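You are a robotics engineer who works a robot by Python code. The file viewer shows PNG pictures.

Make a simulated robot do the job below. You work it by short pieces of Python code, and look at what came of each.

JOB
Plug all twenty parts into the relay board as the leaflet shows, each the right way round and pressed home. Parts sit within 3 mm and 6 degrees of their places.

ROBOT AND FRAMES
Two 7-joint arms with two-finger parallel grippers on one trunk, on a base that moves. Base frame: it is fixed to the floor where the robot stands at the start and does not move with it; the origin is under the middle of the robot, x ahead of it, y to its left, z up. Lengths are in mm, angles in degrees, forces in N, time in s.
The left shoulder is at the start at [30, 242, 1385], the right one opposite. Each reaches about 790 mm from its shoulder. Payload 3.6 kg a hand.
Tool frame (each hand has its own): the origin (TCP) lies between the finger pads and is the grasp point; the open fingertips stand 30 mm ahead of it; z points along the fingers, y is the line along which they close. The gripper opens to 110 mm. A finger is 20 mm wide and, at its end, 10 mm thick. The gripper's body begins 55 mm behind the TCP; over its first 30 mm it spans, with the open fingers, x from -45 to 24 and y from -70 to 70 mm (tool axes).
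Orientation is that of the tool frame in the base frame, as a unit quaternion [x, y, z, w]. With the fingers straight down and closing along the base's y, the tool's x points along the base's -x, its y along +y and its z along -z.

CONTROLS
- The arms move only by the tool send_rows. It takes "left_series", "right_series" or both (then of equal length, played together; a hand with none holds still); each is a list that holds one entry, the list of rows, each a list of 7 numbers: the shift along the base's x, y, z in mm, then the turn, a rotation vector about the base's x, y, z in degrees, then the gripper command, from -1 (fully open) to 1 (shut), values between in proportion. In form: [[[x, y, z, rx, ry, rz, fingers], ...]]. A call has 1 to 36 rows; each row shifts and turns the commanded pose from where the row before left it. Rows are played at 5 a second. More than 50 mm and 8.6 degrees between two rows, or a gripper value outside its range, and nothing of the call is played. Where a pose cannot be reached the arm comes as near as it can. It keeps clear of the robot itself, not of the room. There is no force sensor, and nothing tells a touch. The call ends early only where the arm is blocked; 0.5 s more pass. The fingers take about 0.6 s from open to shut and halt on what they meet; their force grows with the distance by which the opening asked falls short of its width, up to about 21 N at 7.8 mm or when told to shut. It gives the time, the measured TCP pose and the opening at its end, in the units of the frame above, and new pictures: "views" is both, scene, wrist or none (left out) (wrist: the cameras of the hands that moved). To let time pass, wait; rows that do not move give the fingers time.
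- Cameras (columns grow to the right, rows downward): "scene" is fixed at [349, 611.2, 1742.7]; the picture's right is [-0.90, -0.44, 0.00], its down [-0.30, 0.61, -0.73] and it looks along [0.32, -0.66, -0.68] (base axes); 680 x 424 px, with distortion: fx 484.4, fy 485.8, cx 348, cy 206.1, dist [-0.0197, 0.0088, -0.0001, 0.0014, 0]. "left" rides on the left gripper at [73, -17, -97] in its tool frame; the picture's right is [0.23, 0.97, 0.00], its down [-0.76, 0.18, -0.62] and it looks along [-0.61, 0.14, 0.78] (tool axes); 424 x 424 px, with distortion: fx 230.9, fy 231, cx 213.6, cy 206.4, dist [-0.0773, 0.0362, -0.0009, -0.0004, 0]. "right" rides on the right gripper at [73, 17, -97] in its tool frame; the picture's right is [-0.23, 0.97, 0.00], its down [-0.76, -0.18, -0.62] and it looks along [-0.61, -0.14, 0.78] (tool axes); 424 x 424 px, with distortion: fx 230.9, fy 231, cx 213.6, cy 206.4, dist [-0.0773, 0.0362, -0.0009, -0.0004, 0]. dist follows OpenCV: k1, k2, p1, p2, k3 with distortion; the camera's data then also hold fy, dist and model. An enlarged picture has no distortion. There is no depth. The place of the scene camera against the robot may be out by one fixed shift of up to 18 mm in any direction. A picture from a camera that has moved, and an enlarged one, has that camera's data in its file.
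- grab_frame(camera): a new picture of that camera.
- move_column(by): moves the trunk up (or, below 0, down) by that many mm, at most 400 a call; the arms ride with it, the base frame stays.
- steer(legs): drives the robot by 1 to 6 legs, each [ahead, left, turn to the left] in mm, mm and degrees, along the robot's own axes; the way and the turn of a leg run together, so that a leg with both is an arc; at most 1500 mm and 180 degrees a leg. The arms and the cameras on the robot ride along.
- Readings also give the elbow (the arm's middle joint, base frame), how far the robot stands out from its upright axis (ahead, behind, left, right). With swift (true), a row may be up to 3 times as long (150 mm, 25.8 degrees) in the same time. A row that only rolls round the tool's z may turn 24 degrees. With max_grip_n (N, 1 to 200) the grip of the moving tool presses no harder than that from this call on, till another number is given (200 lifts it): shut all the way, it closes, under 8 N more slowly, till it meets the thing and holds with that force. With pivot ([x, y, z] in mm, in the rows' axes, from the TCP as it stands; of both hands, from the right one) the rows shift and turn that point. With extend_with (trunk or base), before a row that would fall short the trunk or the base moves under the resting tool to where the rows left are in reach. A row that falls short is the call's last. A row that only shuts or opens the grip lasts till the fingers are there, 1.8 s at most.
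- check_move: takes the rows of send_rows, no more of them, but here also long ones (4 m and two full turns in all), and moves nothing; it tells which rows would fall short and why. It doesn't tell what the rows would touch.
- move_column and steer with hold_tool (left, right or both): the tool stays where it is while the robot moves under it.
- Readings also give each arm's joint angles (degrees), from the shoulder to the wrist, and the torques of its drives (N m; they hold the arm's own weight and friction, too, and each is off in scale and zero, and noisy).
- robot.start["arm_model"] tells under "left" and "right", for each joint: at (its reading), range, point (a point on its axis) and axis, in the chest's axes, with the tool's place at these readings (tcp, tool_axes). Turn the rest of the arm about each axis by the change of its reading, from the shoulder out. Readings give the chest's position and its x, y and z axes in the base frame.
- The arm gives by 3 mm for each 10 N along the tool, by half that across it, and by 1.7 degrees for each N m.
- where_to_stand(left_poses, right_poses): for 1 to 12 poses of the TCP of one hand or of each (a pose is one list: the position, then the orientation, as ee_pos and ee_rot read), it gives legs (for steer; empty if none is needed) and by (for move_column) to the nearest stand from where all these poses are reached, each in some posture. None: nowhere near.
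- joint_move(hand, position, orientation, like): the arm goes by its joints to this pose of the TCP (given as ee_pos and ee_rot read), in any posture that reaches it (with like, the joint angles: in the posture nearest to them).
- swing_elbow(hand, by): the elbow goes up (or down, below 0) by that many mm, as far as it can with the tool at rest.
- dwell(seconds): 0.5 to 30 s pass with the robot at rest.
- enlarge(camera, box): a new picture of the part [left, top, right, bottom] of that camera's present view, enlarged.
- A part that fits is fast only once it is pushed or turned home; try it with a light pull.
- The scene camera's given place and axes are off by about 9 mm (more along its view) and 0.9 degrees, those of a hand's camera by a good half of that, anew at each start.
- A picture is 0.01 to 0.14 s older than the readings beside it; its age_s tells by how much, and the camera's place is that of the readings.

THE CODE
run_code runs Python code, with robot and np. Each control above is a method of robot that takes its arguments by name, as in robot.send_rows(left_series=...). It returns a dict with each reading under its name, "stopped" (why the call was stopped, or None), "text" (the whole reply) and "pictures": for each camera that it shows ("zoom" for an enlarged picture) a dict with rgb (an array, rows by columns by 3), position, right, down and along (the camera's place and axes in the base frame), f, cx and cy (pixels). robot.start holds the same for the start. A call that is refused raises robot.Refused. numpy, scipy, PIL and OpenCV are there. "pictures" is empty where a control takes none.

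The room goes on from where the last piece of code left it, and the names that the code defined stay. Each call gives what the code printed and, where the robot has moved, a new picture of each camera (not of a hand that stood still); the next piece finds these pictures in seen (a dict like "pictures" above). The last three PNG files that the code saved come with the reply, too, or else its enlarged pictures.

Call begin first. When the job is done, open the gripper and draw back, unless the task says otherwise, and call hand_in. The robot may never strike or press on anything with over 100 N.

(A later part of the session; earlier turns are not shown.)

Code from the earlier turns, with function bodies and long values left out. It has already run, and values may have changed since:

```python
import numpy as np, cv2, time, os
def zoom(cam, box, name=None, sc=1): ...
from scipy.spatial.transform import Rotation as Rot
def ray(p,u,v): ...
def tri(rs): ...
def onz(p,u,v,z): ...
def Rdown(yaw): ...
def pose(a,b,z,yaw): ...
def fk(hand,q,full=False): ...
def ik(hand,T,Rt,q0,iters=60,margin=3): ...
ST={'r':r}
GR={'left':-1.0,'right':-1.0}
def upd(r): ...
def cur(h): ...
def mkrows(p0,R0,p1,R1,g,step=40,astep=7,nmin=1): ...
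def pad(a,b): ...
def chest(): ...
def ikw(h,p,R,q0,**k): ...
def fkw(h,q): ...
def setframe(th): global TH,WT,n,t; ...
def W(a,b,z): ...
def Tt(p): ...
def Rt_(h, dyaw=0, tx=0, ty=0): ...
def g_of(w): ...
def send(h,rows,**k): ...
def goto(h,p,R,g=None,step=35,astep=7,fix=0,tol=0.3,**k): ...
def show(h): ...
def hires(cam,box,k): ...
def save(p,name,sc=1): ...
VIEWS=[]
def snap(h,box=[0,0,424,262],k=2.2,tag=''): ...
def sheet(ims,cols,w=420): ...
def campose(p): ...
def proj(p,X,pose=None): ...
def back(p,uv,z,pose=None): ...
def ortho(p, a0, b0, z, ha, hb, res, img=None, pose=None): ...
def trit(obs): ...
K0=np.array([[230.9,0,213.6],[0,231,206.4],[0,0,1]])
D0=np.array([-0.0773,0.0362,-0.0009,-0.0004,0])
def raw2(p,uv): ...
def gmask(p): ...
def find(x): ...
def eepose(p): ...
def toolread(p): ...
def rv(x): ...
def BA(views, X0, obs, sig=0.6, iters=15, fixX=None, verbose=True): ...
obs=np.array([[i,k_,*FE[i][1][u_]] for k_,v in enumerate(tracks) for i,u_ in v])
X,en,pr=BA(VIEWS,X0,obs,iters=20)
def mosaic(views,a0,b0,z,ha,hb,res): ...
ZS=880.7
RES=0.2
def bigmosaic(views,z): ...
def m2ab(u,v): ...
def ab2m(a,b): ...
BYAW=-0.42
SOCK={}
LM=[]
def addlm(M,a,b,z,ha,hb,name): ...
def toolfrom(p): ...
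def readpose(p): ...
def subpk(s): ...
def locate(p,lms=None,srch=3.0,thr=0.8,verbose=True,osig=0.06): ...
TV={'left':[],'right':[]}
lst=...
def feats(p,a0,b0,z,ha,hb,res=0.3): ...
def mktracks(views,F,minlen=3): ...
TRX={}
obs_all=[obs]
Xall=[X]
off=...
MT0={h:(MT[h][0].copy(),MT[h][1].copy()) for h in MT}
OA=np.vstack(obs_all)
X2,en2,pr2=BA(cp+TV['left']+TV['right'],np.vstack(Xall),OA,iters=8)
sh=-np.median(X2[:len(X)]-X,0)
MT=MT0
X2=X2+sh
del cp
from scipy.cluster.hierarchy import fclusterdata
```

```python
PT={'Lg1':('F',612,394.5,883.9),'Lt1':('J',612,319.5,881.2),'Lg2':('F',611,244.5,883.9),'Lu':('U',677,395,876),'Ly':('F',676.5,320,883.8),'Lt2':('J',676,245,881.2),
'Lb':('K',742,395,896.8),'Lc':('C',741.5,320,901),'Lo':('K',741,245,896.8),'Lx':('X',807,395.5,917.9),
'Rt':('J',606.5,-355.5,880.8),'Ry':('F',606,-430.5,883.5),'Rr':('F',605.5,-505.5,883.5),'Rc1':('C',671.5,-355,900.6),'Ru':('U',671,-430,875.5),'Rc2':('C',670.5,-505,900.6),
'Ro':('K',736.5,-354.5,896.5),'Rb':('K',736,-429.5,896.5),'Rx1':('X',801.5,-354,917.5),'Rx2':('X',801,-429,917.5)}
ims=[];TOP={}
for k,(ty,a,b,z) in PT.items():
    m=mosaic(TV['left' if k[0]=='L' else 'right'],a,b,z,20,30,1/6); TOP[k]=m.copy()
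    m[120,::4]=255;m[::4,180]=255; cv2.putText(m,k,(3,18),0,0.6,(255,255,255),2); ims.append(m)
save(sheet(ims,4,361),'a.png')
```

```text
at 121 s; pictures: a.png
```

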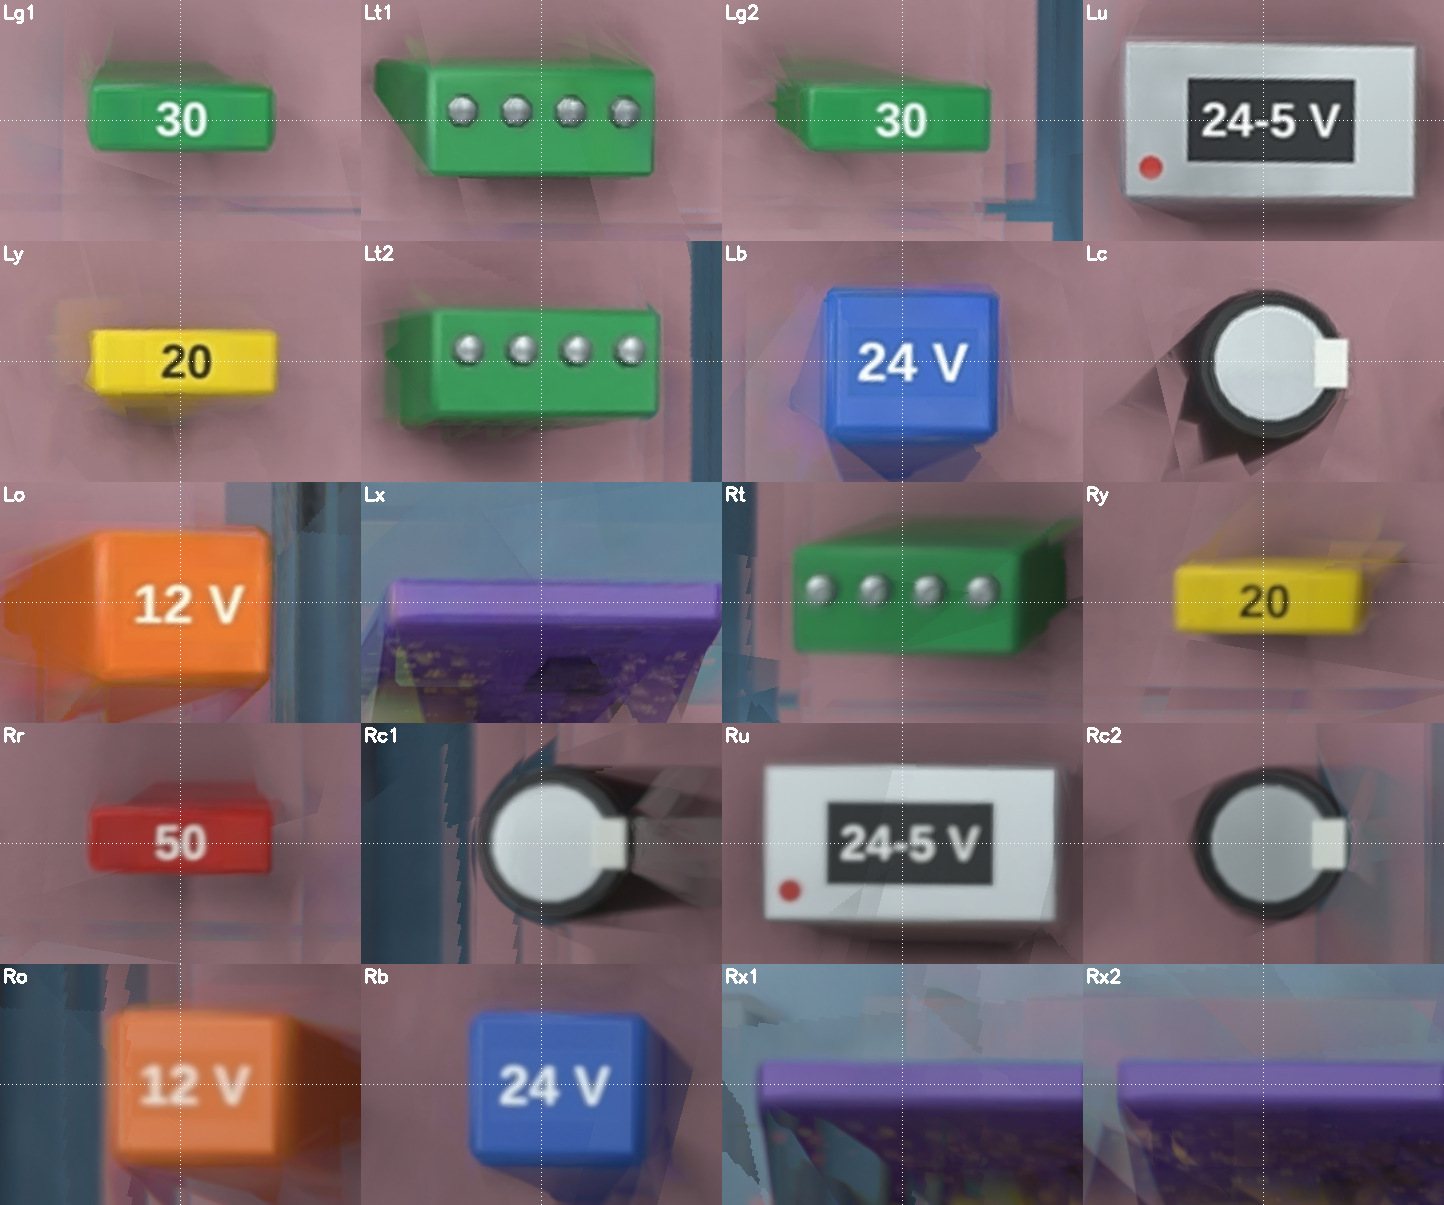

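```python
PT={'Lg1':('F',612.3,394.2,883.9),'Lt1':('J',611.8,319.3,881.3),'Lg2':('F',611.3,244.6,883.9),'Lu':('U',677,393.7,876),'Ly':('F',676.4,319.0,883.8),'Lt2':('J',675.9,243.9,881.3),
'Lb':('K',741.7,393.3,896.8),'Lc':('C',741.2,318.5,901),'Lo':('K',740.6,243.7,896.8),'Lx':('X',806.6,392.9,917.9),
'Rt':('J',606.8,-355.6,880.9),'Ry':('F',606.3,-430.8,883.5),'Rr':('F',605.9,-505.6,883.5),'Rc1':('C',671.5,-356.4,900.6),'Ru':('U',671,-431.3,875.5),'Rc2':('C',670.5,-506.2,900.6),
'Ro':('K',736.3,-357,896.5),'Rb':('K',735.8,-431.8,896.5),'Rx1':('X',801.3,-357.5,917.5),'Rx2':('X',800.8,-432.3,917.5)}
def grip(h,w,nrows=3,**k):
    return send(h,[[0,0,0,0,0,0,g_of(w)]]*nrows,**k)
def tproj(p,Xt): return proj(p,Xt,MT[p['hand']])
def drawbox(im,uv,col,closed=True):
    cv2.polylines(im,[(np.array(uv)*16).round().astype(np.int32)],closed,col,1,cv2.LINE_AA,4)
FV={}
for h in ('left','right'):
    grip(h,26); p=snap(h,[150,130,290,270],5.5); FV[h]=p; im=p['rgb'].copy(); w=p['w']; print(w,im.shape)
    for s in (-1,1):
        drawbox(im,tproj(p,[[10,s*w/2,30],[-10,s*w/2,30],[-10,s*w/2,-10],[10,s*w/2,-10]]),(255,0,0))
        drawbox(im,tproj(p,[[10,s*w/2,30],[10,s*(w/2+10),30],[10,s*(w/2+10),10]]),(255,255,0),False)
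    save(im,h+'.png')
```

```text
26.1 (771, 770, 3)
25.6 (771, 770, 3)
at 124 s; pictures: scene, right, left, left.png, right.png
```

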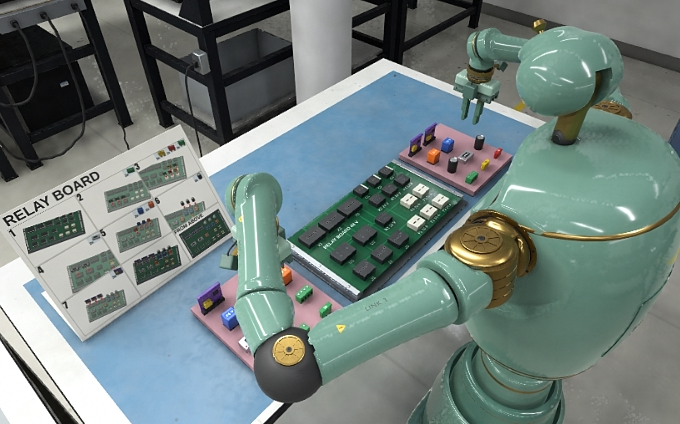

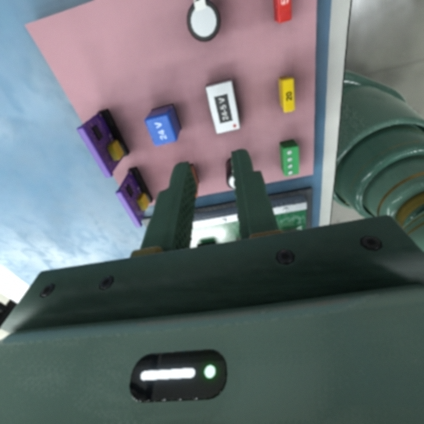

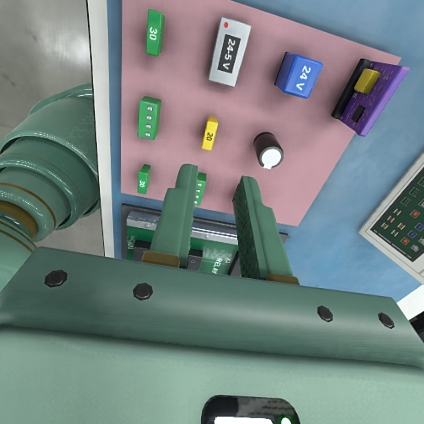

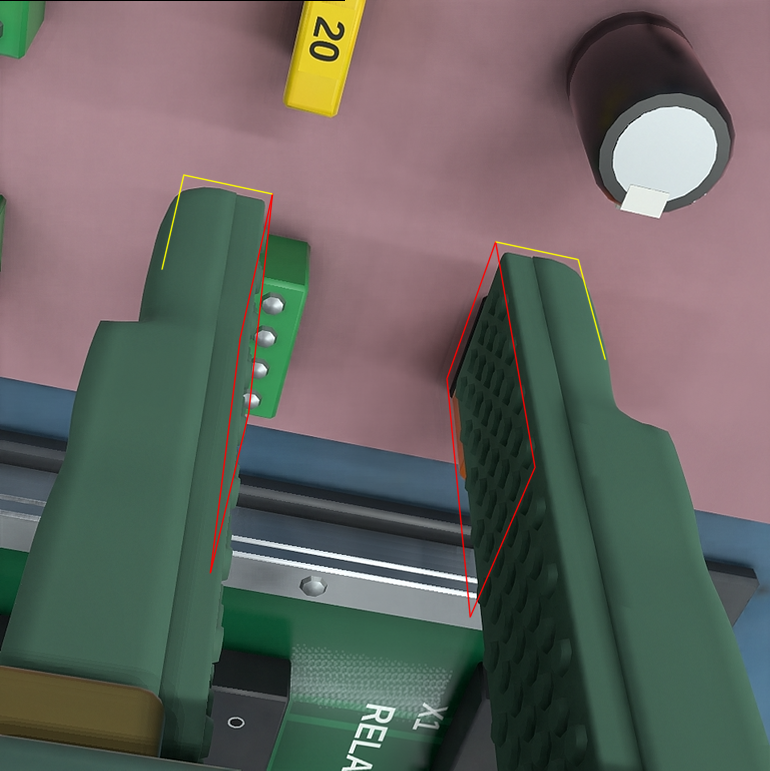

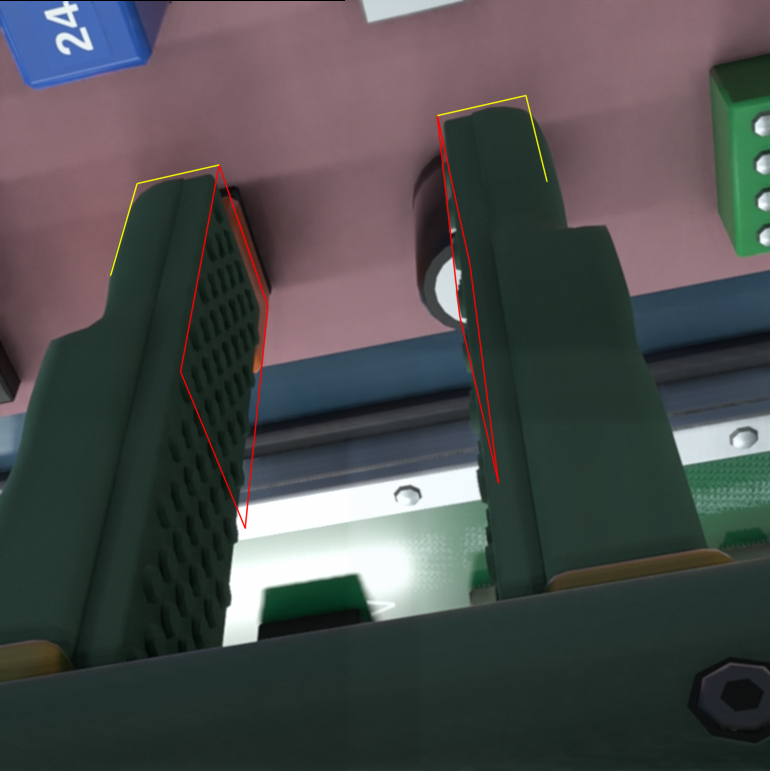

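```python
def look(h,lms=None,verbose=False,box=[40,0,384,250],k=2.2):
    p=snap(h,box,k); ok=locate(p,lms,verbose=verbose); p['tool']=toolfrom(p); return p
def tstr(h,T):
    e,R=T; return 'abz %s rot %s'%(e,np.degrees(Rot.from_matrix(R@(WT.T@Rt_(h).as_matrix()).T).as_rotvec()))
def step(h,d=(0,0,0),r=(0,0,0),nrows=1,hold=0,g=None,**k):
    g=GR[h] if g is None else g
    row=list(WT@np.array(d,float)/nrows)+list(WT@np.array(r,float)/nrows)+[g]
    return send(h,[row]*nrows+[[0,0,0,0,0,0,g]]*hold,**k)
goto('left',W(*SOCK['J1'],945),Rt_('left',BYAW))
p=look('left',verbose=True); print(tstr('left',p['tool']),len(p['tiles'])); last=p['tool'][0]
for d in [(0,0,0),(0.5,0,0),(0.5,0,0),(-0.5,0,0),(-0.5,0,0),(0,0.5,0),(0,0.5,0),(0,-0.5,0),(0,-0.5,0),(0,0,-5),(0,0,-5),(0,0,10),(2,0,0),(-2,0,0)]:
    r=step('left',d); p=look('left'); print(d,'moved',p['tool'][0]-last,tstr('left',p['tool']),p['nlm'],r['time'],r['left_joint torques']); last=p['tool'][0]
```

```text
locate: 16/16 lm, res 0.02 mm, shift [ 0.26 -0.42 -0.41] rot [ 0.02  0.08 -0.03] sd [0.1  0.11 0.11]
abz [619.66 104.61 943.69] rot [-0.13  0.07 -0.59] 4
(0, 0, 0) moved [ 0.51 -1.14  0.43] abz [620.16 103.47 944.12] rot [-0.21  0.08 -0.61] 16 126.4 [11.39, 1.09, 5.92, 0.96, -0.05, -0.01, -0.1]
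(0.5, 0, 0) moved [ 0.08 -0.01  0.03] abz [620.25 103.46 944.15] rot [-0.21  0.08 -0.62] 16 126.6 [11.28, 1.08, 6.02, 0.85, 0.0, -0.08, -0.07]
(0.5, 0, 0) moved [0.7  0.81 0.86] abz [620.95 104.27 945.01] rot [-0.2   0.06 -0.6 ] 17 127.2 [11.93, 0.16, 5.86, 0.45, 0.05, -0.12, -0.01]
(-0.5, 0, 0) moved [-0.98 -0.08  0.63] abz [619.97 104.19 945.64] rot [-0.19  0.07 -0.62] 16 127.7 [11.6, 1.35, 5.73, 0.62, 0.02, -0.08, -0.05]
(-0.5, 0, 0) moved [ 0.05  0.1  -0.04] abz [620.02 104.29 945.6 ] rot [-0.19  0.08 -0.62] 16 128.0 [11.42, 1.01, 6.08, 0.67, 0.04, -0.05, -0.07]
(0, 0.5, 0) moved [-0.86  0.55  0.18] abz [619.16 104.83 945.78] rot [-0.2  0.1 -0.6] 16 128.7 [11.71, 0.88, 6.18, 0.82, 0.09, -0.11, -0.11]
(0, 0.5, 0) moved [0.16 0.17 0.3 ] abz [619.32 105.   946.07] rot [-0.21  0.09 -0.62] 16 128.9 [11.7, 0.47, 6.01, 0.48, 0.01, -0.05, -0.09]
(0, -0.5, 0) moved [ 0.41 -0.02 -0.28] abz [619.73 104.98 945.8 ] rot [-0.2   0.09 -0.62] 16 129.5 [11.36, 0.21, 5.95, 0.72, -0.08, 0.03, -0.13]
(0, -0.5, 0) moved [ 0.09 -0.08 -0.16] abz [619.82 104.9  945.64] rot [-0.2   0.08 -0.61] 16 129.7 [11.36, 0.32, 5.95, 1.02, -0.02, -0.06, -0.09]
(0, 0, -5) moved [-0.57 -0.81 -4.66] abz [619.25 104.09 940.98] rot [-0.18  0.2  -0.61] 16 130.2 [11.79, 0.72, 6.02, 1.14, -0.09, -0.02, -0.09]
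(0, 0, -5) moved [ 0.57 -0.05 -4.46] abz [619.82 104.03 936.52] rot [-0.18  0.12 -0.6 ] 16 130.7 [11.48, 0.58, 5.92, 1.12, -0.04, -0.02, -0.11]
(0, 0, 10) moved [-0.11  0.52 10.01] abz [619.71 104.56 946.53] rot [-0.21  0.01 -0.62] 16 131.4 [11.8, 0.27, 6.19, 0.49, 0.09, -0.08, -0.05]
(2, 0, 0) moved [ 2.26 -0.1  -0.29] abz [621.97 104.46 946.25] rot [-0.17  0.08 -0.6 ] 17 131.8 [11.07, 0.2, 6.28, 0.7, 0.09, -0.03, -0.08]
(-2, 0, 0) moved [-1.63  0.63 -0.39] abz [620.34 105.09 945.86] rot [-0.18  0.08 -0.62] 17 132.3 [11.03, 0.88, 5.74, 1.14, -0.02, 0.0, -0.09]
at 132 s; pictures: scene, left, 543_zoom.png, 544_zoom.png, 545_zoom.png
```

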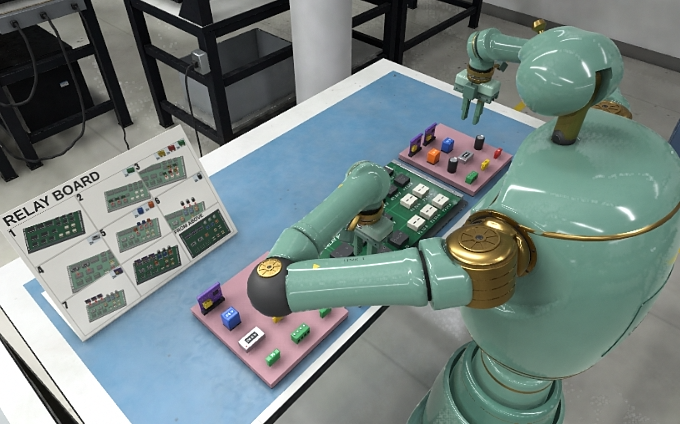

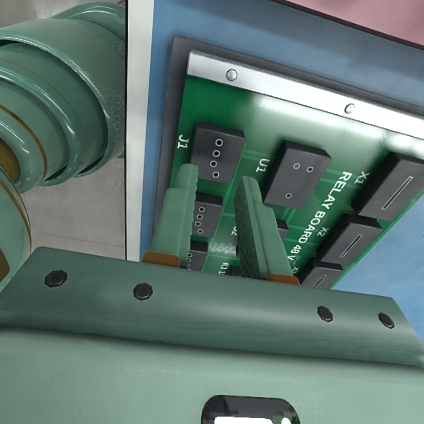

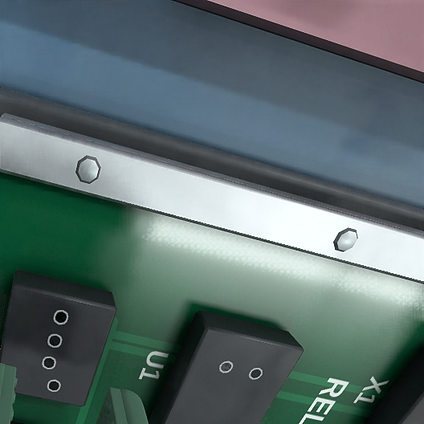

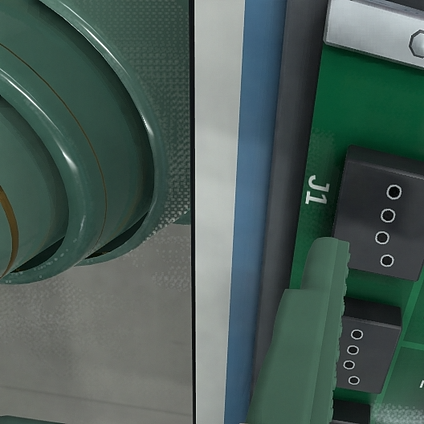

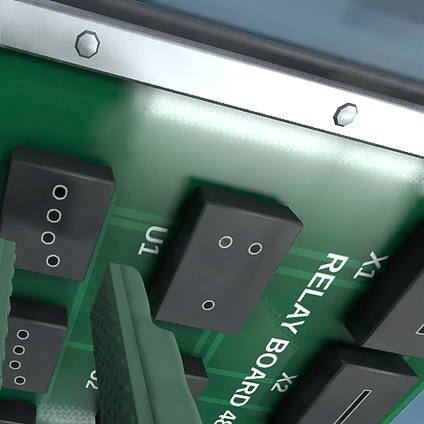

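```python
DIM={'J':(18,37,20),'F':(11,31,22.5),'U':(26,48,14.5),'K':(26,29,35.4),'C':(25.5,25.5,39.6),'X':(7,55,56.5)}
TLM={}
for k,(ty,a,b,z) in PT.items():
    vs=TV['left' if k[0]=='L' else 'right']; L_=[]
    specs={'J':[(1.7,9,0.6,3.6,8.4),(1.7,-9,0.6,3.6,8.4)],'F':[(0,0,0,4,6)],'U':[(0,8,0,9,8),(0,-8,0,9,8),(-7.8,20,0,3,3)],'K':[(0,0,0,5,10.6)],'C':[(0,0,-0.2,10.6,10.6)],'X':[]}[ty]
    for da,db,dz,ha,hb in specs:
        m=mosaic(vs,a+da,b+db,z+dz,ha,hb,RES)
        L_.append(dict(X=np.array([a+da,b+db,z+dz]),ha=(m.shape[0]-1)/2*RES,hb=(m.shape[1]-1)/2*RES,T=m.min(2).astype(np.float32),name=k))
    TLM[k]=L_
INTRAY=set(PT)
def traylm(excl=()): return [l for k in INTRAY if k not in excl for l in TLM[k]]
def Rtab(h,dyaw=BYAW): return WT.T@Rt_(h,dyaw).as_matrix()
def servo(h,target,R,lms=None,tol=0.4,ztol=0.6,rtol=0.25,nmax=6,verbose=True,gain=0.85):
    for i in range(nmax+1):
        p=look(h,lms); e,Rm=p['tool']; d=np.array(target)-e; r_=np.degrees(Rot.from_matrix(R@Rm.T).as_rotvec())
        if verbose: print('  servo',i,'err',d,'rot',r_,'nlm',p['nlm'])
        if (np.abs(d[:2]).max()<tol and abs(d[2])<ztol and np.abs(r_).max()<rtol) or i==nmax: break
        step(h,d*gain,r_*gain,nrows=1 if np.linalg.norm(d)<8 else 3,hold=1)
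    return p
def partbox(ty,c,R=None):
    wa,wb,hh=DIM[ty]; R=rv([0,0,np.radians(BYAW)]) if R is None else R
    v=np.array([[sa*wa/2,sb*wb/2,zz] for zz in (0,-hh) for sa,sb in ((1,1),(1,-1),(-1,-1),(-1,1))])
    return v@R.T+c
def drawpart(im,p,V,pose,col=(255,0,255)):
    uv=proj(p,V,pose); drawbox(im,uv[:4],col); drawbox(im,uv[4:],col)
    for i in range(4): drawbox(im,uv[[i,i+4]],col,False)
h='left';k='Lt1'; ty,a,b,z=PT[k]
goto(h,W(*SOCK['J1'],965),Rt_(h,BYAW),g=g_of(30))
goto(h,W(a,b,965),Rt_(h,BYAW)); goto(h,W(a,b,922),Rt_(h,BYAW))
p=servo(h,[a,b,920],Rtab(h),traylm()+LM)
im=p['rgb'].copy(); drawpart(im,p,partbox(ty,np.array([a,b,z])),p['pose']); save(im,'a.png',1.5)
```

```text
servo 0 err [ 0.79  1.44 -1.17] rot [-0.29 -0.22 -0.23] nlm 5
  servo 1 err [-0.25  0.01 -0.13] rot [-0.26 -0.22  0.28] nlm 5
  servo 2 err [-0.29 -0.21 -0.08] rot [0.11 0.08 0.3 ] nlm 5
  servo 3 err [ 0.45 -0.3  -0.05] rot [ 0.09  0.1  -0.23] nlm 6
  servo 4 err [ 0.07 -0.33  0.17] rot [ 0.08  0.11 -0.24] nlm 6
at 139 s; pictures: scene, left, a.png
```

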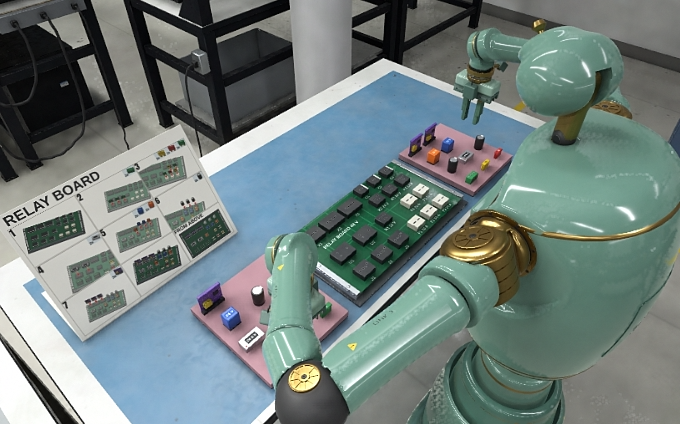

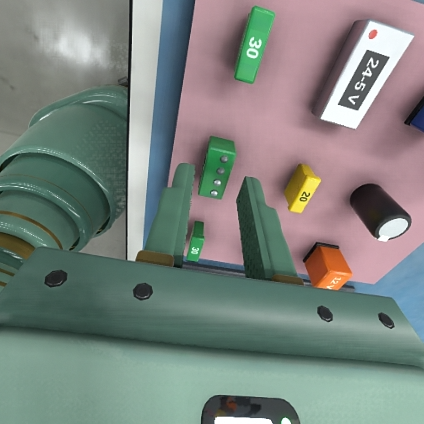

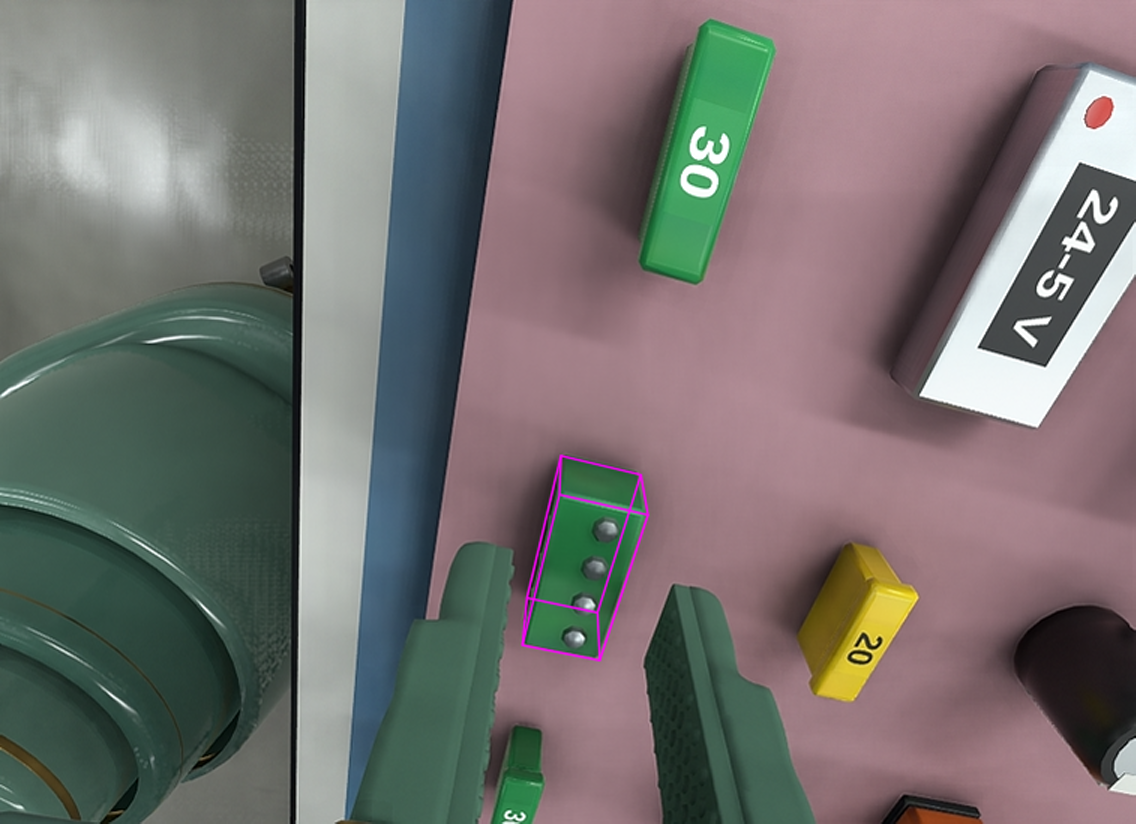

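```python
step(h,(0,0,-25),nrows=3,hold=1)
p=servo(h,[a,b,895],Rtab(h),traylm()+LM,rtol=0.45,tol=0.5)
def closeup(h,pose_from=None):
    z=hires(h,[168,135,268,235] if h=='left' else [158,130,258,230],4.24*0.94); z['hand']=h; z['ee']=cur(h); z['w']=ST['r'][h+'_width']; return z
c0=closeup(h)
r=send(h,[[0,0,0,0,0,0,1]]*2); print(r[h+'_width'])
p1=look(h,traylm([k])+LM,verbose=True); print(tstr(h,p1['tool']))
c1=closeup(h)
ims=[]
for c,pp in ((c0,p),(c1,p1)):
    im=cv2.resize(c['rgb'],None,fx=2,fy=2,interpolation=cv2.INTER_CUBIC); c2=dict(c,f=c['f']*2,cx=c['cx']*2+.5,cy=c['cy']*2+.5)
    drawpart(im,c2,partbox(ty,np.array([a,b,z])),pp['pose']); ims.append(im)
save(sheet(ims,2,720),'a.png')
```

```text
servo 0 err [-0.28 -0.19  0.27] rot [ 0.11  0.01 -0.25] nlm 3
16.9
locate: 2/2 lm, res 0.03 mm, shift [0.24 0.66 1.47] rot [ 0.   -0.01 -0.05] sd [0.12 0.12 0.17]
abz [611.72 319.6  894.59] rot [-0.11 -0.02 -0.17]
at 141 s; pictures: scene, left, a.png
```

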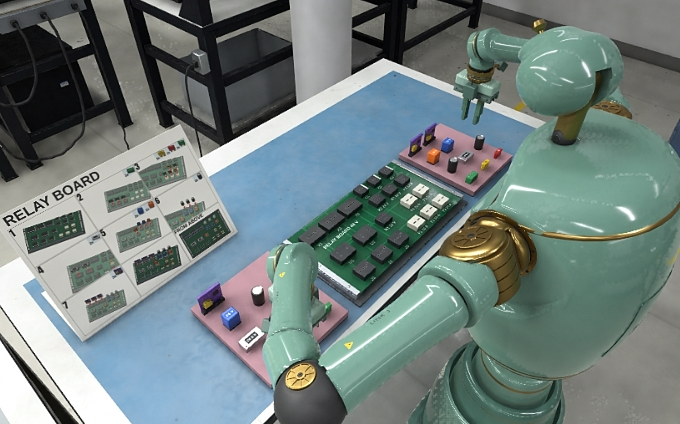

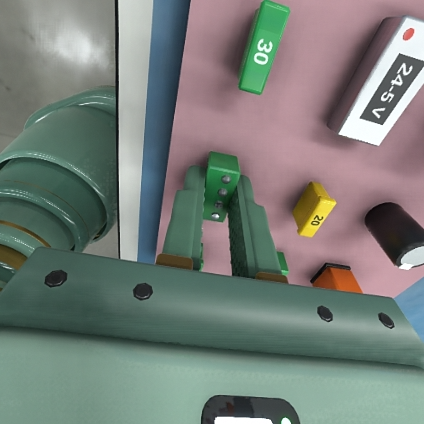

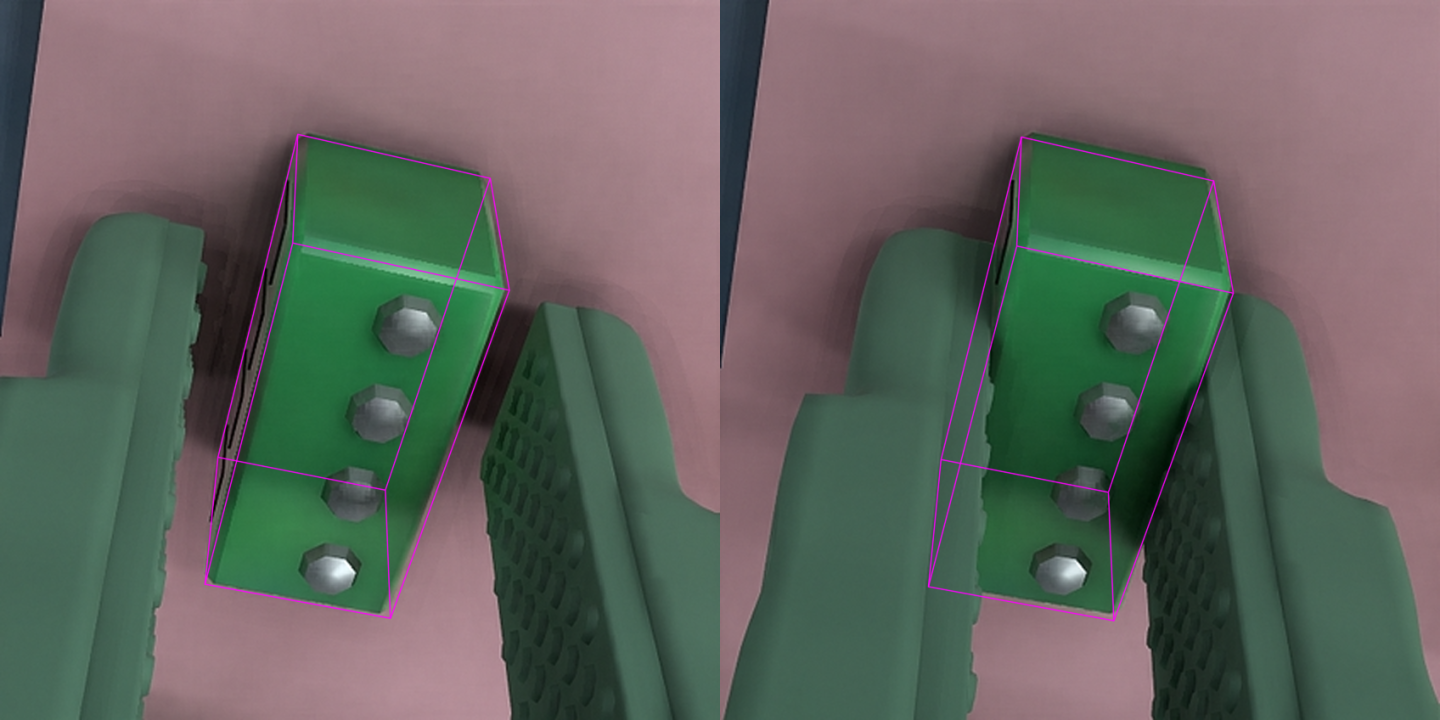

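```python
e,Rm=p1['tool']
INH={h:dict(k=k,ty=ty,c=Rm.T@(np.array([a,b,z])-e),R=Rm.T@rv([0,0,np.radians(BYAW)]))}
print(INH[h])
def inhand_img(h,c):
    im=cv2.resize(c['rgb'],None,fx=2,fy=2,interpolation=cv2.INTER_CUBIC); c2=dict(c,f=c['f']*2,cx=c['cx']*2+.5,cy=c['cy']*2+.5)
    I=INH[h]; drawpart(im,c2,partbox(I['ty'],I['c'],I['R']),MT[h]); return im
ims=[]
for dz in (4,8,30):
    r=step(h,(0,0,dz),nrows=3,hold=1); print(r[h+'_width'],Tt(r[h+'_ee_pos']),r[h+'_joint torques'])
    ims.append(inhand_img(h,closeup(h)))
INTRAY.discard(k)
save(sheet(ims,3,480),'a.png')
z_=zoom('scene',[250,280,363,351],'b.png',1.5)
```

```text
{'k': 'Lt1', 'ty': 'J', 'c': array([-0.27,  0.08, 13.29]), 'R': array([[-0.,  1., -0.],
       [ 1.,  0.,  0.],
       [ 0., -0., -1.]])}
16.9 [611.68 319.4  897.7 ] [7.25, 4.88, 6.14, 1.05, 0.01, -0.04, -0.1]
16.9 [613.17 318.86 907.5 ] [7.46, 4.41, 6.04, 0.61, 0.03, -0.11, -0.08]
16.9 [612.8  320.22 936.  ] [7.45, 3.88, 6.24, 0.09, 0.07, -0.1, -0.07]
at 143 s; pictures: scene, left, a.png, b.png
```

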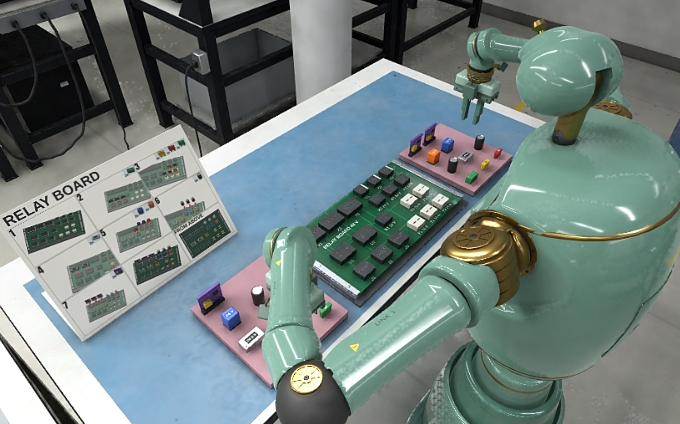

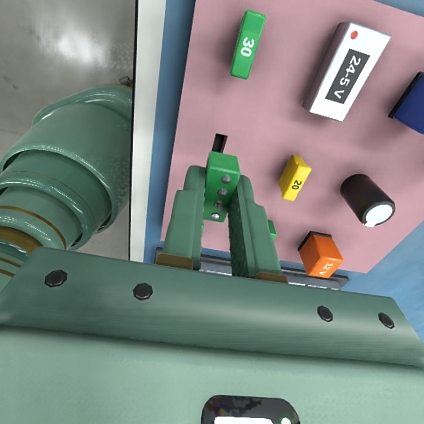

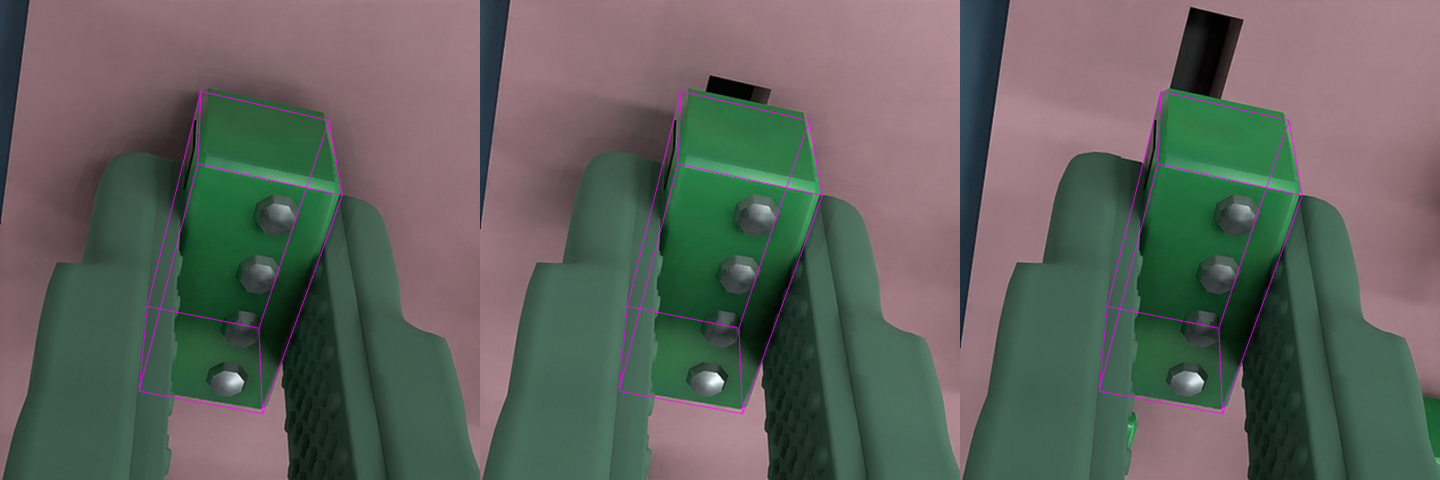

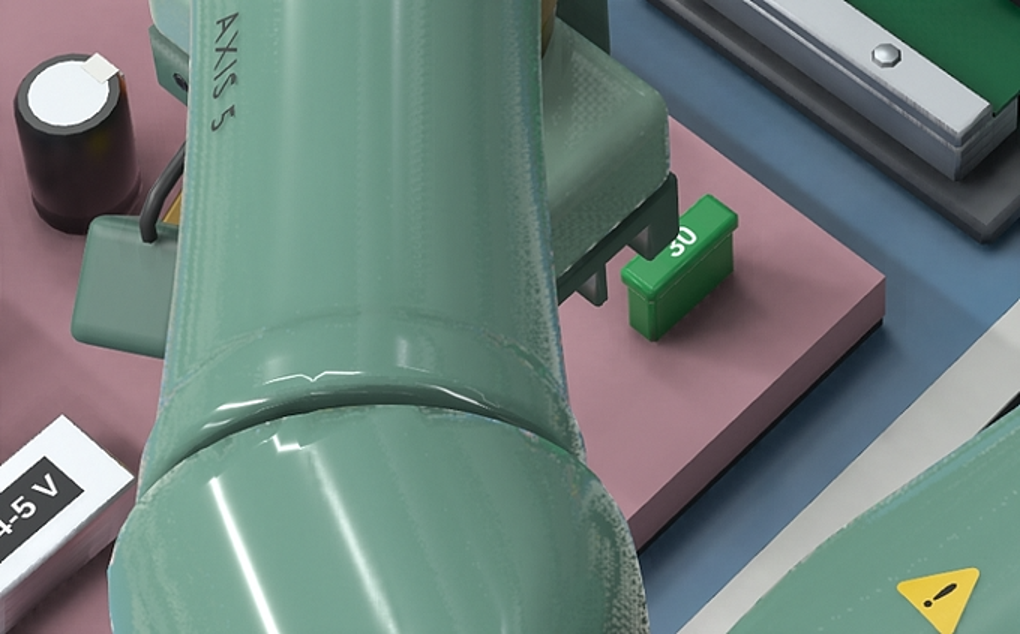

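```python
step(h,(0,0,60),nrows=2)
goto('left',W(660,70,1010),Rt_('left',60))
p0,R0=cur('right'); rows=mkrows(p0,R0,W(680,-130,1010),Rt_('right',0,55,0),g_of(100))
print(robot.check_move(right_series=[rows])['text'])
send('right',rows); show('right'); show('left')
```

```text
every row is in reach
right abz [ 678.98 -128.44 1011.7 ] rot(n,t,z) [54.91  0.18  0.24] w 99.5 q [68.5, 51.7, -65.6, 120.2, 119.1, -59.7, -19.6]
left abz [ 659.45   68.1  1010.3 ] rot(n,t,z) [-0.07 -0.1  59.72] w 16.9 q [100.1, 37.5, -87.8, 122.0, 129.1, -112.2, 91.2]
at 148 s; pictures: scene, right, left
```

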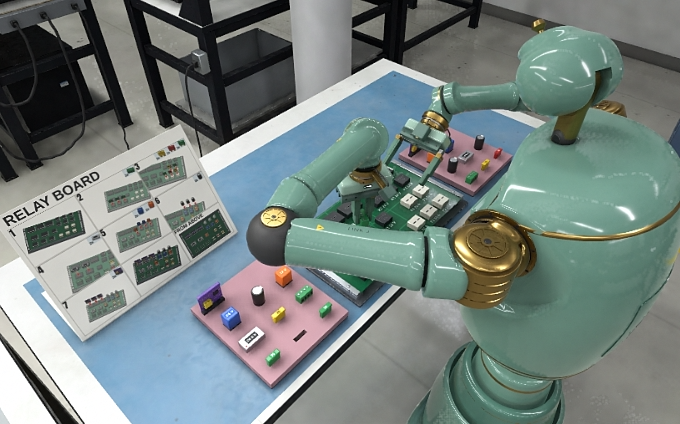

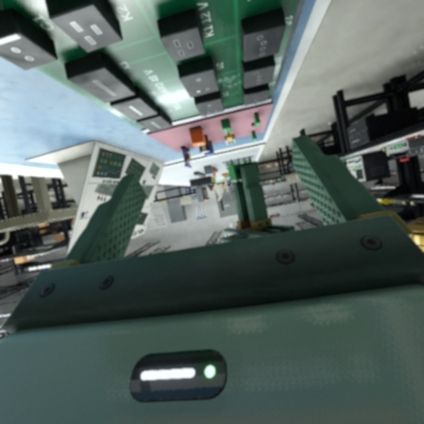

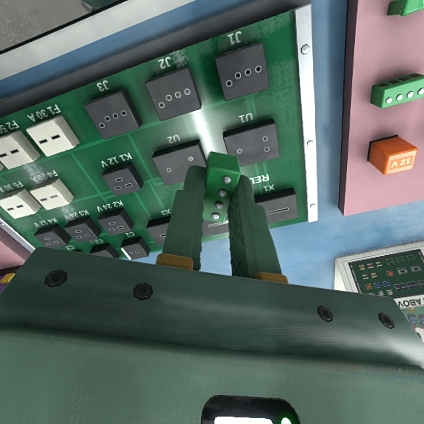

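```python
pl=look('left',verbose=True); pr_=look('right',verbose=True)
zz=zoom('right',[215,140,275,200]); im=cv2.resize(zz['rgb'],None,fx=2.5,fy=2.5,interpolation=cv2.INTER_CUBIC); c2=dict(zz,f=zz['f']*2.5,cx=zz['cx']*2.5+.75,cy=zz['cy']*2.5+.75)
raw=im.copy()
e,Rm=pl['tool']; I=INH['left']; cw=e+Rm@I['c']; Rw=Rm@I['R']
drawpart(im,c2,partbox('J',cw,Rw),pr_['pose'])
for pa,pb in ((0,13.5),(0,4.5),(0,-4.5),(4,-13.5)):
    for L_ in (5,10):
        u=proj(c2,cw+Rw@[pa,pb,-20-L_],pr_['pose']); cv2.circle(im,tuple(u.round().astype(int)),2,(255,0,0),-1)
save(sheet([raw[::-1,::-1],im[::-1,::-1]],2,720),'a.png')
```

```text
locate: 37/37 lm, res 0.03 mm, shift [ 0.25 -0.88 -0.75] rot [ 0.    0.06 -0.02] sd [0.08 0.06 0.06]
locate: 11/11 lm, res 0.04 mm, shift [-0.11 -0.26 -0.79] rot [-0.11  0.09  0.03] sd [0.16 0.1  0.15]
at 148 s; pictures: a.png
```

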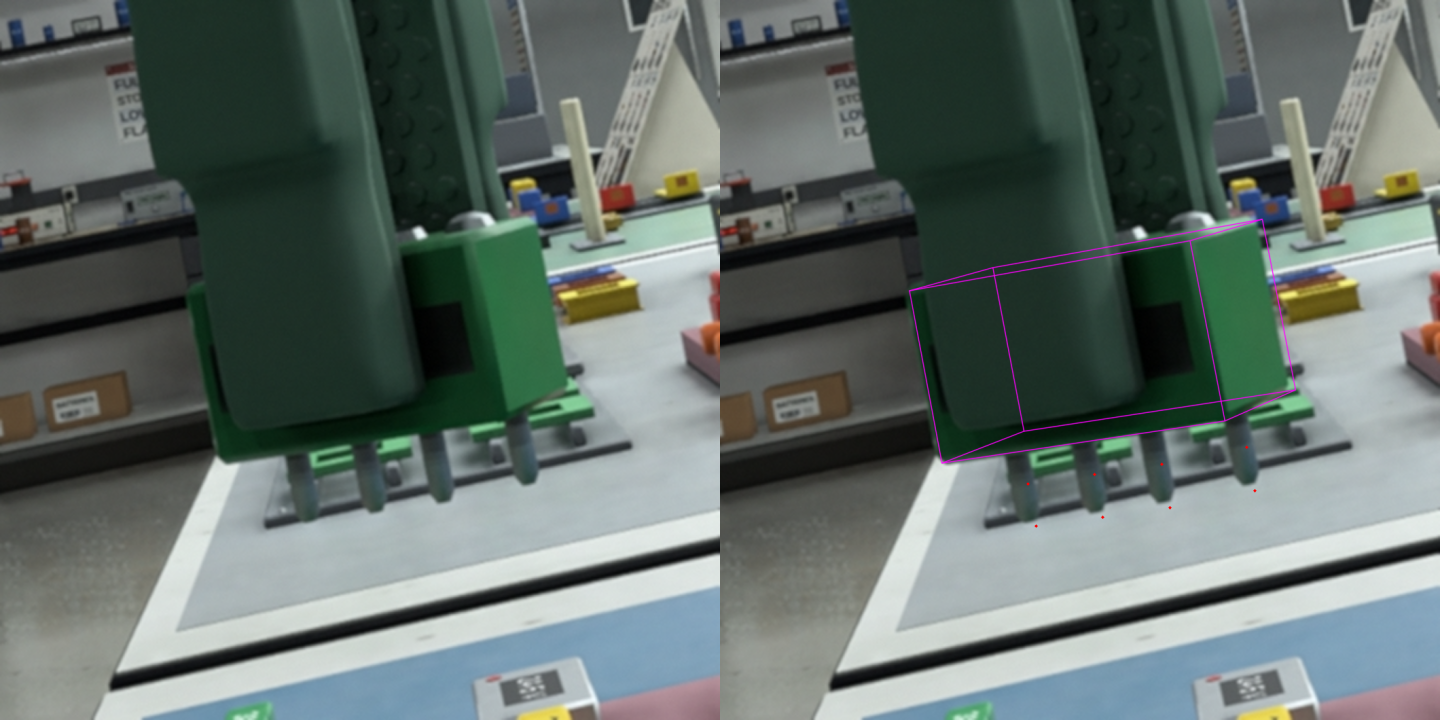

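```python
RB=rv([0,0,np.radians(BYAW)])
def seat(h,s,dz=0):
    I=INH[h]; R=RB@I['R'].T; top=np.array([*SOCK[s],ZS+DIM[I['ty']][2]+dz]); return top-R@I['c'],R
def parterr(h,s,p):
    I=INH[h]; e,Rm=p['tool']; Rw=Rm@I['R']; bot=e+Rm@I['c']+Rw@[0,0,-DIM[I['ty']][2]]
    return bot-[*SOCK[s],ZS],np.degrees(Rot.from_matrix(Rw@RB.T).as_rotvec())
def Rw_(R): return Rot.from_matrix(WT@R)
def force(h,tau0):
    r=ST['r']; T,Rt,pts,ax=fk(h,r[h+'_joint angles'],True); c,A=chest()
    J=(WT.T@A@np.cross(ax,T-pts).T)/1000
    return -np.linalg.lstsq(J.T[:4],(np.array(r[h+'_joint torques'])-tau0)[:4],rcond=None)[0]
h='left';s='J1'
T,R=seat(h,s,50); goto(h,WT@T,Rw_(R))
T,R=seat(h,s,15); goto(h,WT@T,Rw_(R),step=15)
T,R=seat(h,s,11); p=servo(h,T,R,rtol=0.4,tol=0.35); print(parterr(h,s,p))
tau0=np.array(ST['r'][h+'_joint torques'])
ims=[]
def side(h2,X,half=30,sc=1):
    pp=dict(robot.grab_frame(camera=h2)['pictures'][h2]); pp['hand']=h2; pp['ee']=cur(h2); C,Rc=readpose(pp); Y=(np.array(X)-C)@Rc
    uv=cv2.projectPoints(Y.reshape(1,3),np.zeros(3),np.zeros(3),K0,D0)[0].ravel()
    return zoom(h2,[uv[0]-half,uv[1]-half,uv[0]+half,uv[1]+half])['rgb'][::-1,::-1]
ims.append(side('right',[*SOCK[s],ZS+10]))
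for dz in (-5,):
    step(h,(0,0,dz),nrows=2,hold=1); p=look(h); print(dz,parterr(h,s,p),p['nlm'],force(h,tau0))
    ims.append(side('right',[*SOCK[s],ZS+10]))
ims.append(inhand_img(h,closeup(h)))
save(sheet(ims,3,480),'a.png')
```

```text
servo 0 err [ 0.08 -0.55 -2.95] rot [-0.21  0.33 -0.2 ] nlm 12
  servo 1 err [-0.34 -0.05 -0.94] rot [ 0.17 -0.15  0.26] nlm 9
  servo 2 err [-0.01  0.55 -0.59] rot [ 0.17 -0.18 -0.22] nlm 9
  servo 3 err [ 0.38 -0.12 -0.12] rot [-0.16  0.15  0.25] nlm 9
  servo 4 err [-0.15 -0.    0.33] rot [-0.18  0.12 -0.21] nlm 10
(array([ 0.22,  0.11, 10.67]), array([ 0.18, -0.12,  0.21]))
-5 (array([-0.14, -0.13,  8.14]), array([ 0.09, -0.29,  0.03])) 9 [ 0.9  -1.9   4.53]
at 155 s; pictures: scene, left, a.png
```

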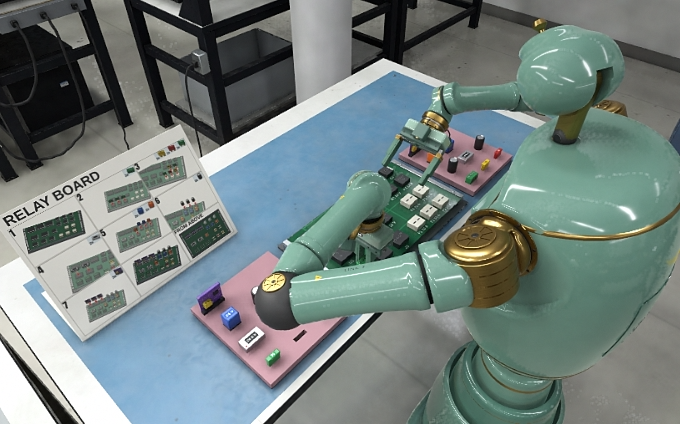

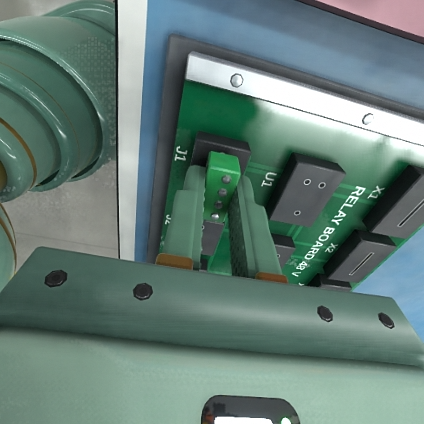

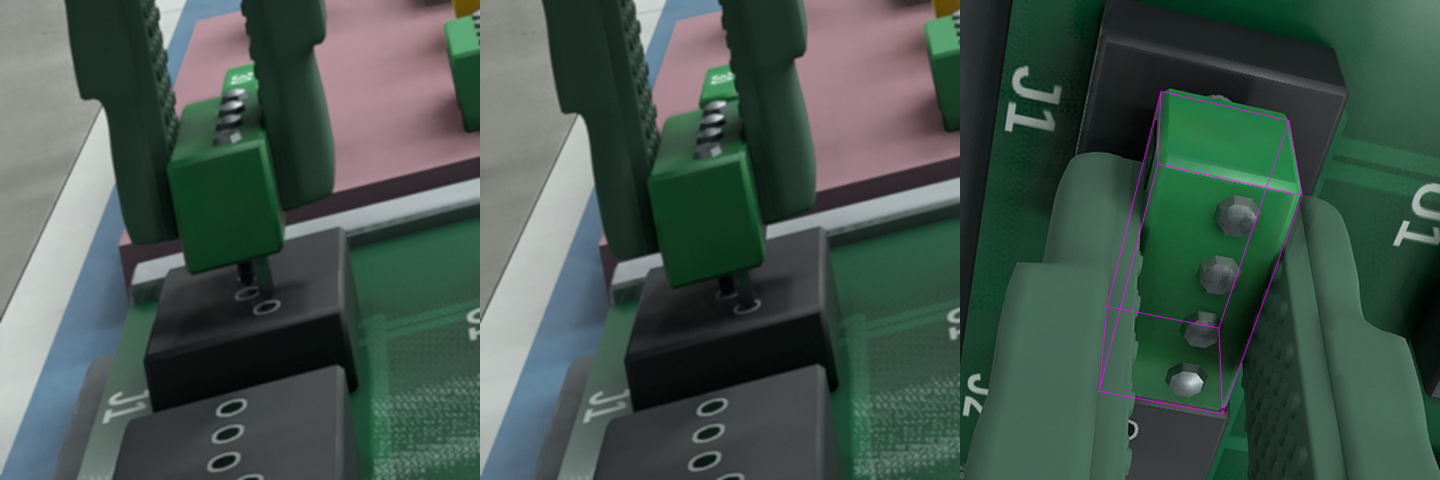

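```python
ims=[];cmd=5.7
for dz in (-2,-2,-2):
    step(h,(0,0,dz),nrows=1,hold=1); cmd+=dz; p=look(h); print('cmd',cmd,parterr(h,s,p),p['nlm'],force(h,tau0))
    ims.append(side('right',[*SOCK[s],ZS+10]))
ims.append(inhand_img(h,closeup(h)))
save(sheet(ims,4,360),'a.png')
```

```text
cmd 3.7 (array([-0.12, -0.2 ,  7.23]), array([ 0.02, -0.31,  0.01])) 9 [-0.66 -0.99  6.37]
cmd 1.7000000000000002 (array([-0.14, -0.4 ,  6.61]), array([ 0.04, -0.37, -0.1 ])) 9 [-0.21 -1.37  9.96]
cmd -0.2999999999999998 (array([-0.13, -0.65,  5.21]), array([ 0.13, -0.45, -0.07])) 9 [-0.45 -2.67 11.  ]
at 157 s; pictures: scene, left, a.png
```

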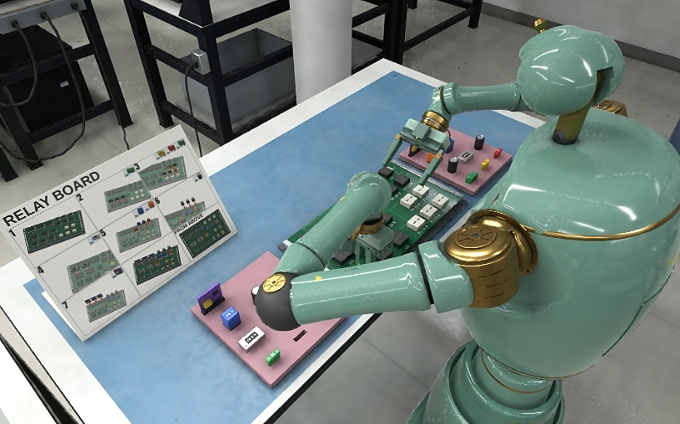

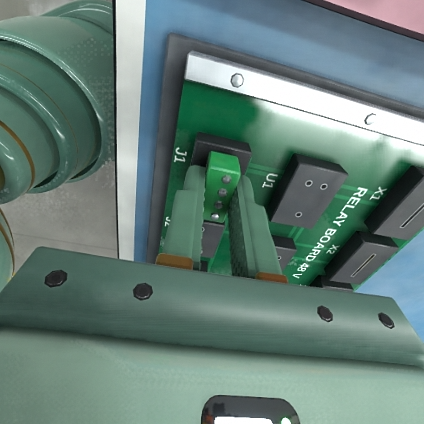

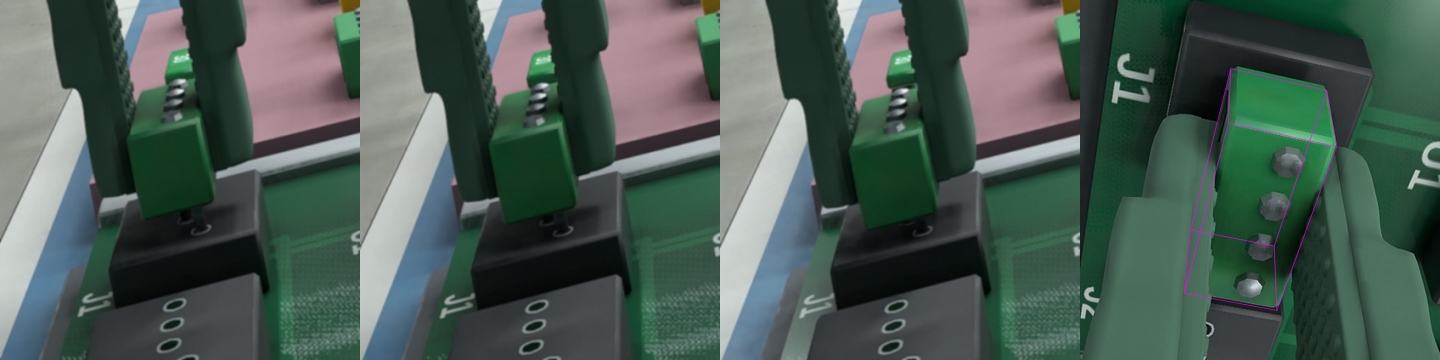

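```python
ims=[]
for dz in (-2,-2,-2):
    step(h,(0,0,dz),nrows=1,hold=1); cmd+=dz; p=look(h); print('cmd',cmd,parterr(h,s,p),p['nlm'],force(h,tau0))
    ims.append(side('right',[*SOCK[s],ZS+10]))
    ims.append(inhand_img(h,closeup(h)))
save(sheet(ims[::2]+ims[1::2],3,480),'a.png')
```

```text
cmd -2.3 (array([-0.14, -0.72,  4.34]), array([ 0.13, -0.45, -0.04])) 9 [ 0.34 -1.24 13.86]
cmd -4.3 (array([-0.12, -0.71,  1.45]), array([ 0.21, -0.5 , -0.03])) 9 [ 0.44  1.64 14.68]
cmd -6.3 (array([-0.13, -0.72, -0.  ]), array([ 0.2 , -0.57, -0.02])) 8 [ 0.56  1.76 16.38]
at 158 s; pictures: scene, left, a.png
```

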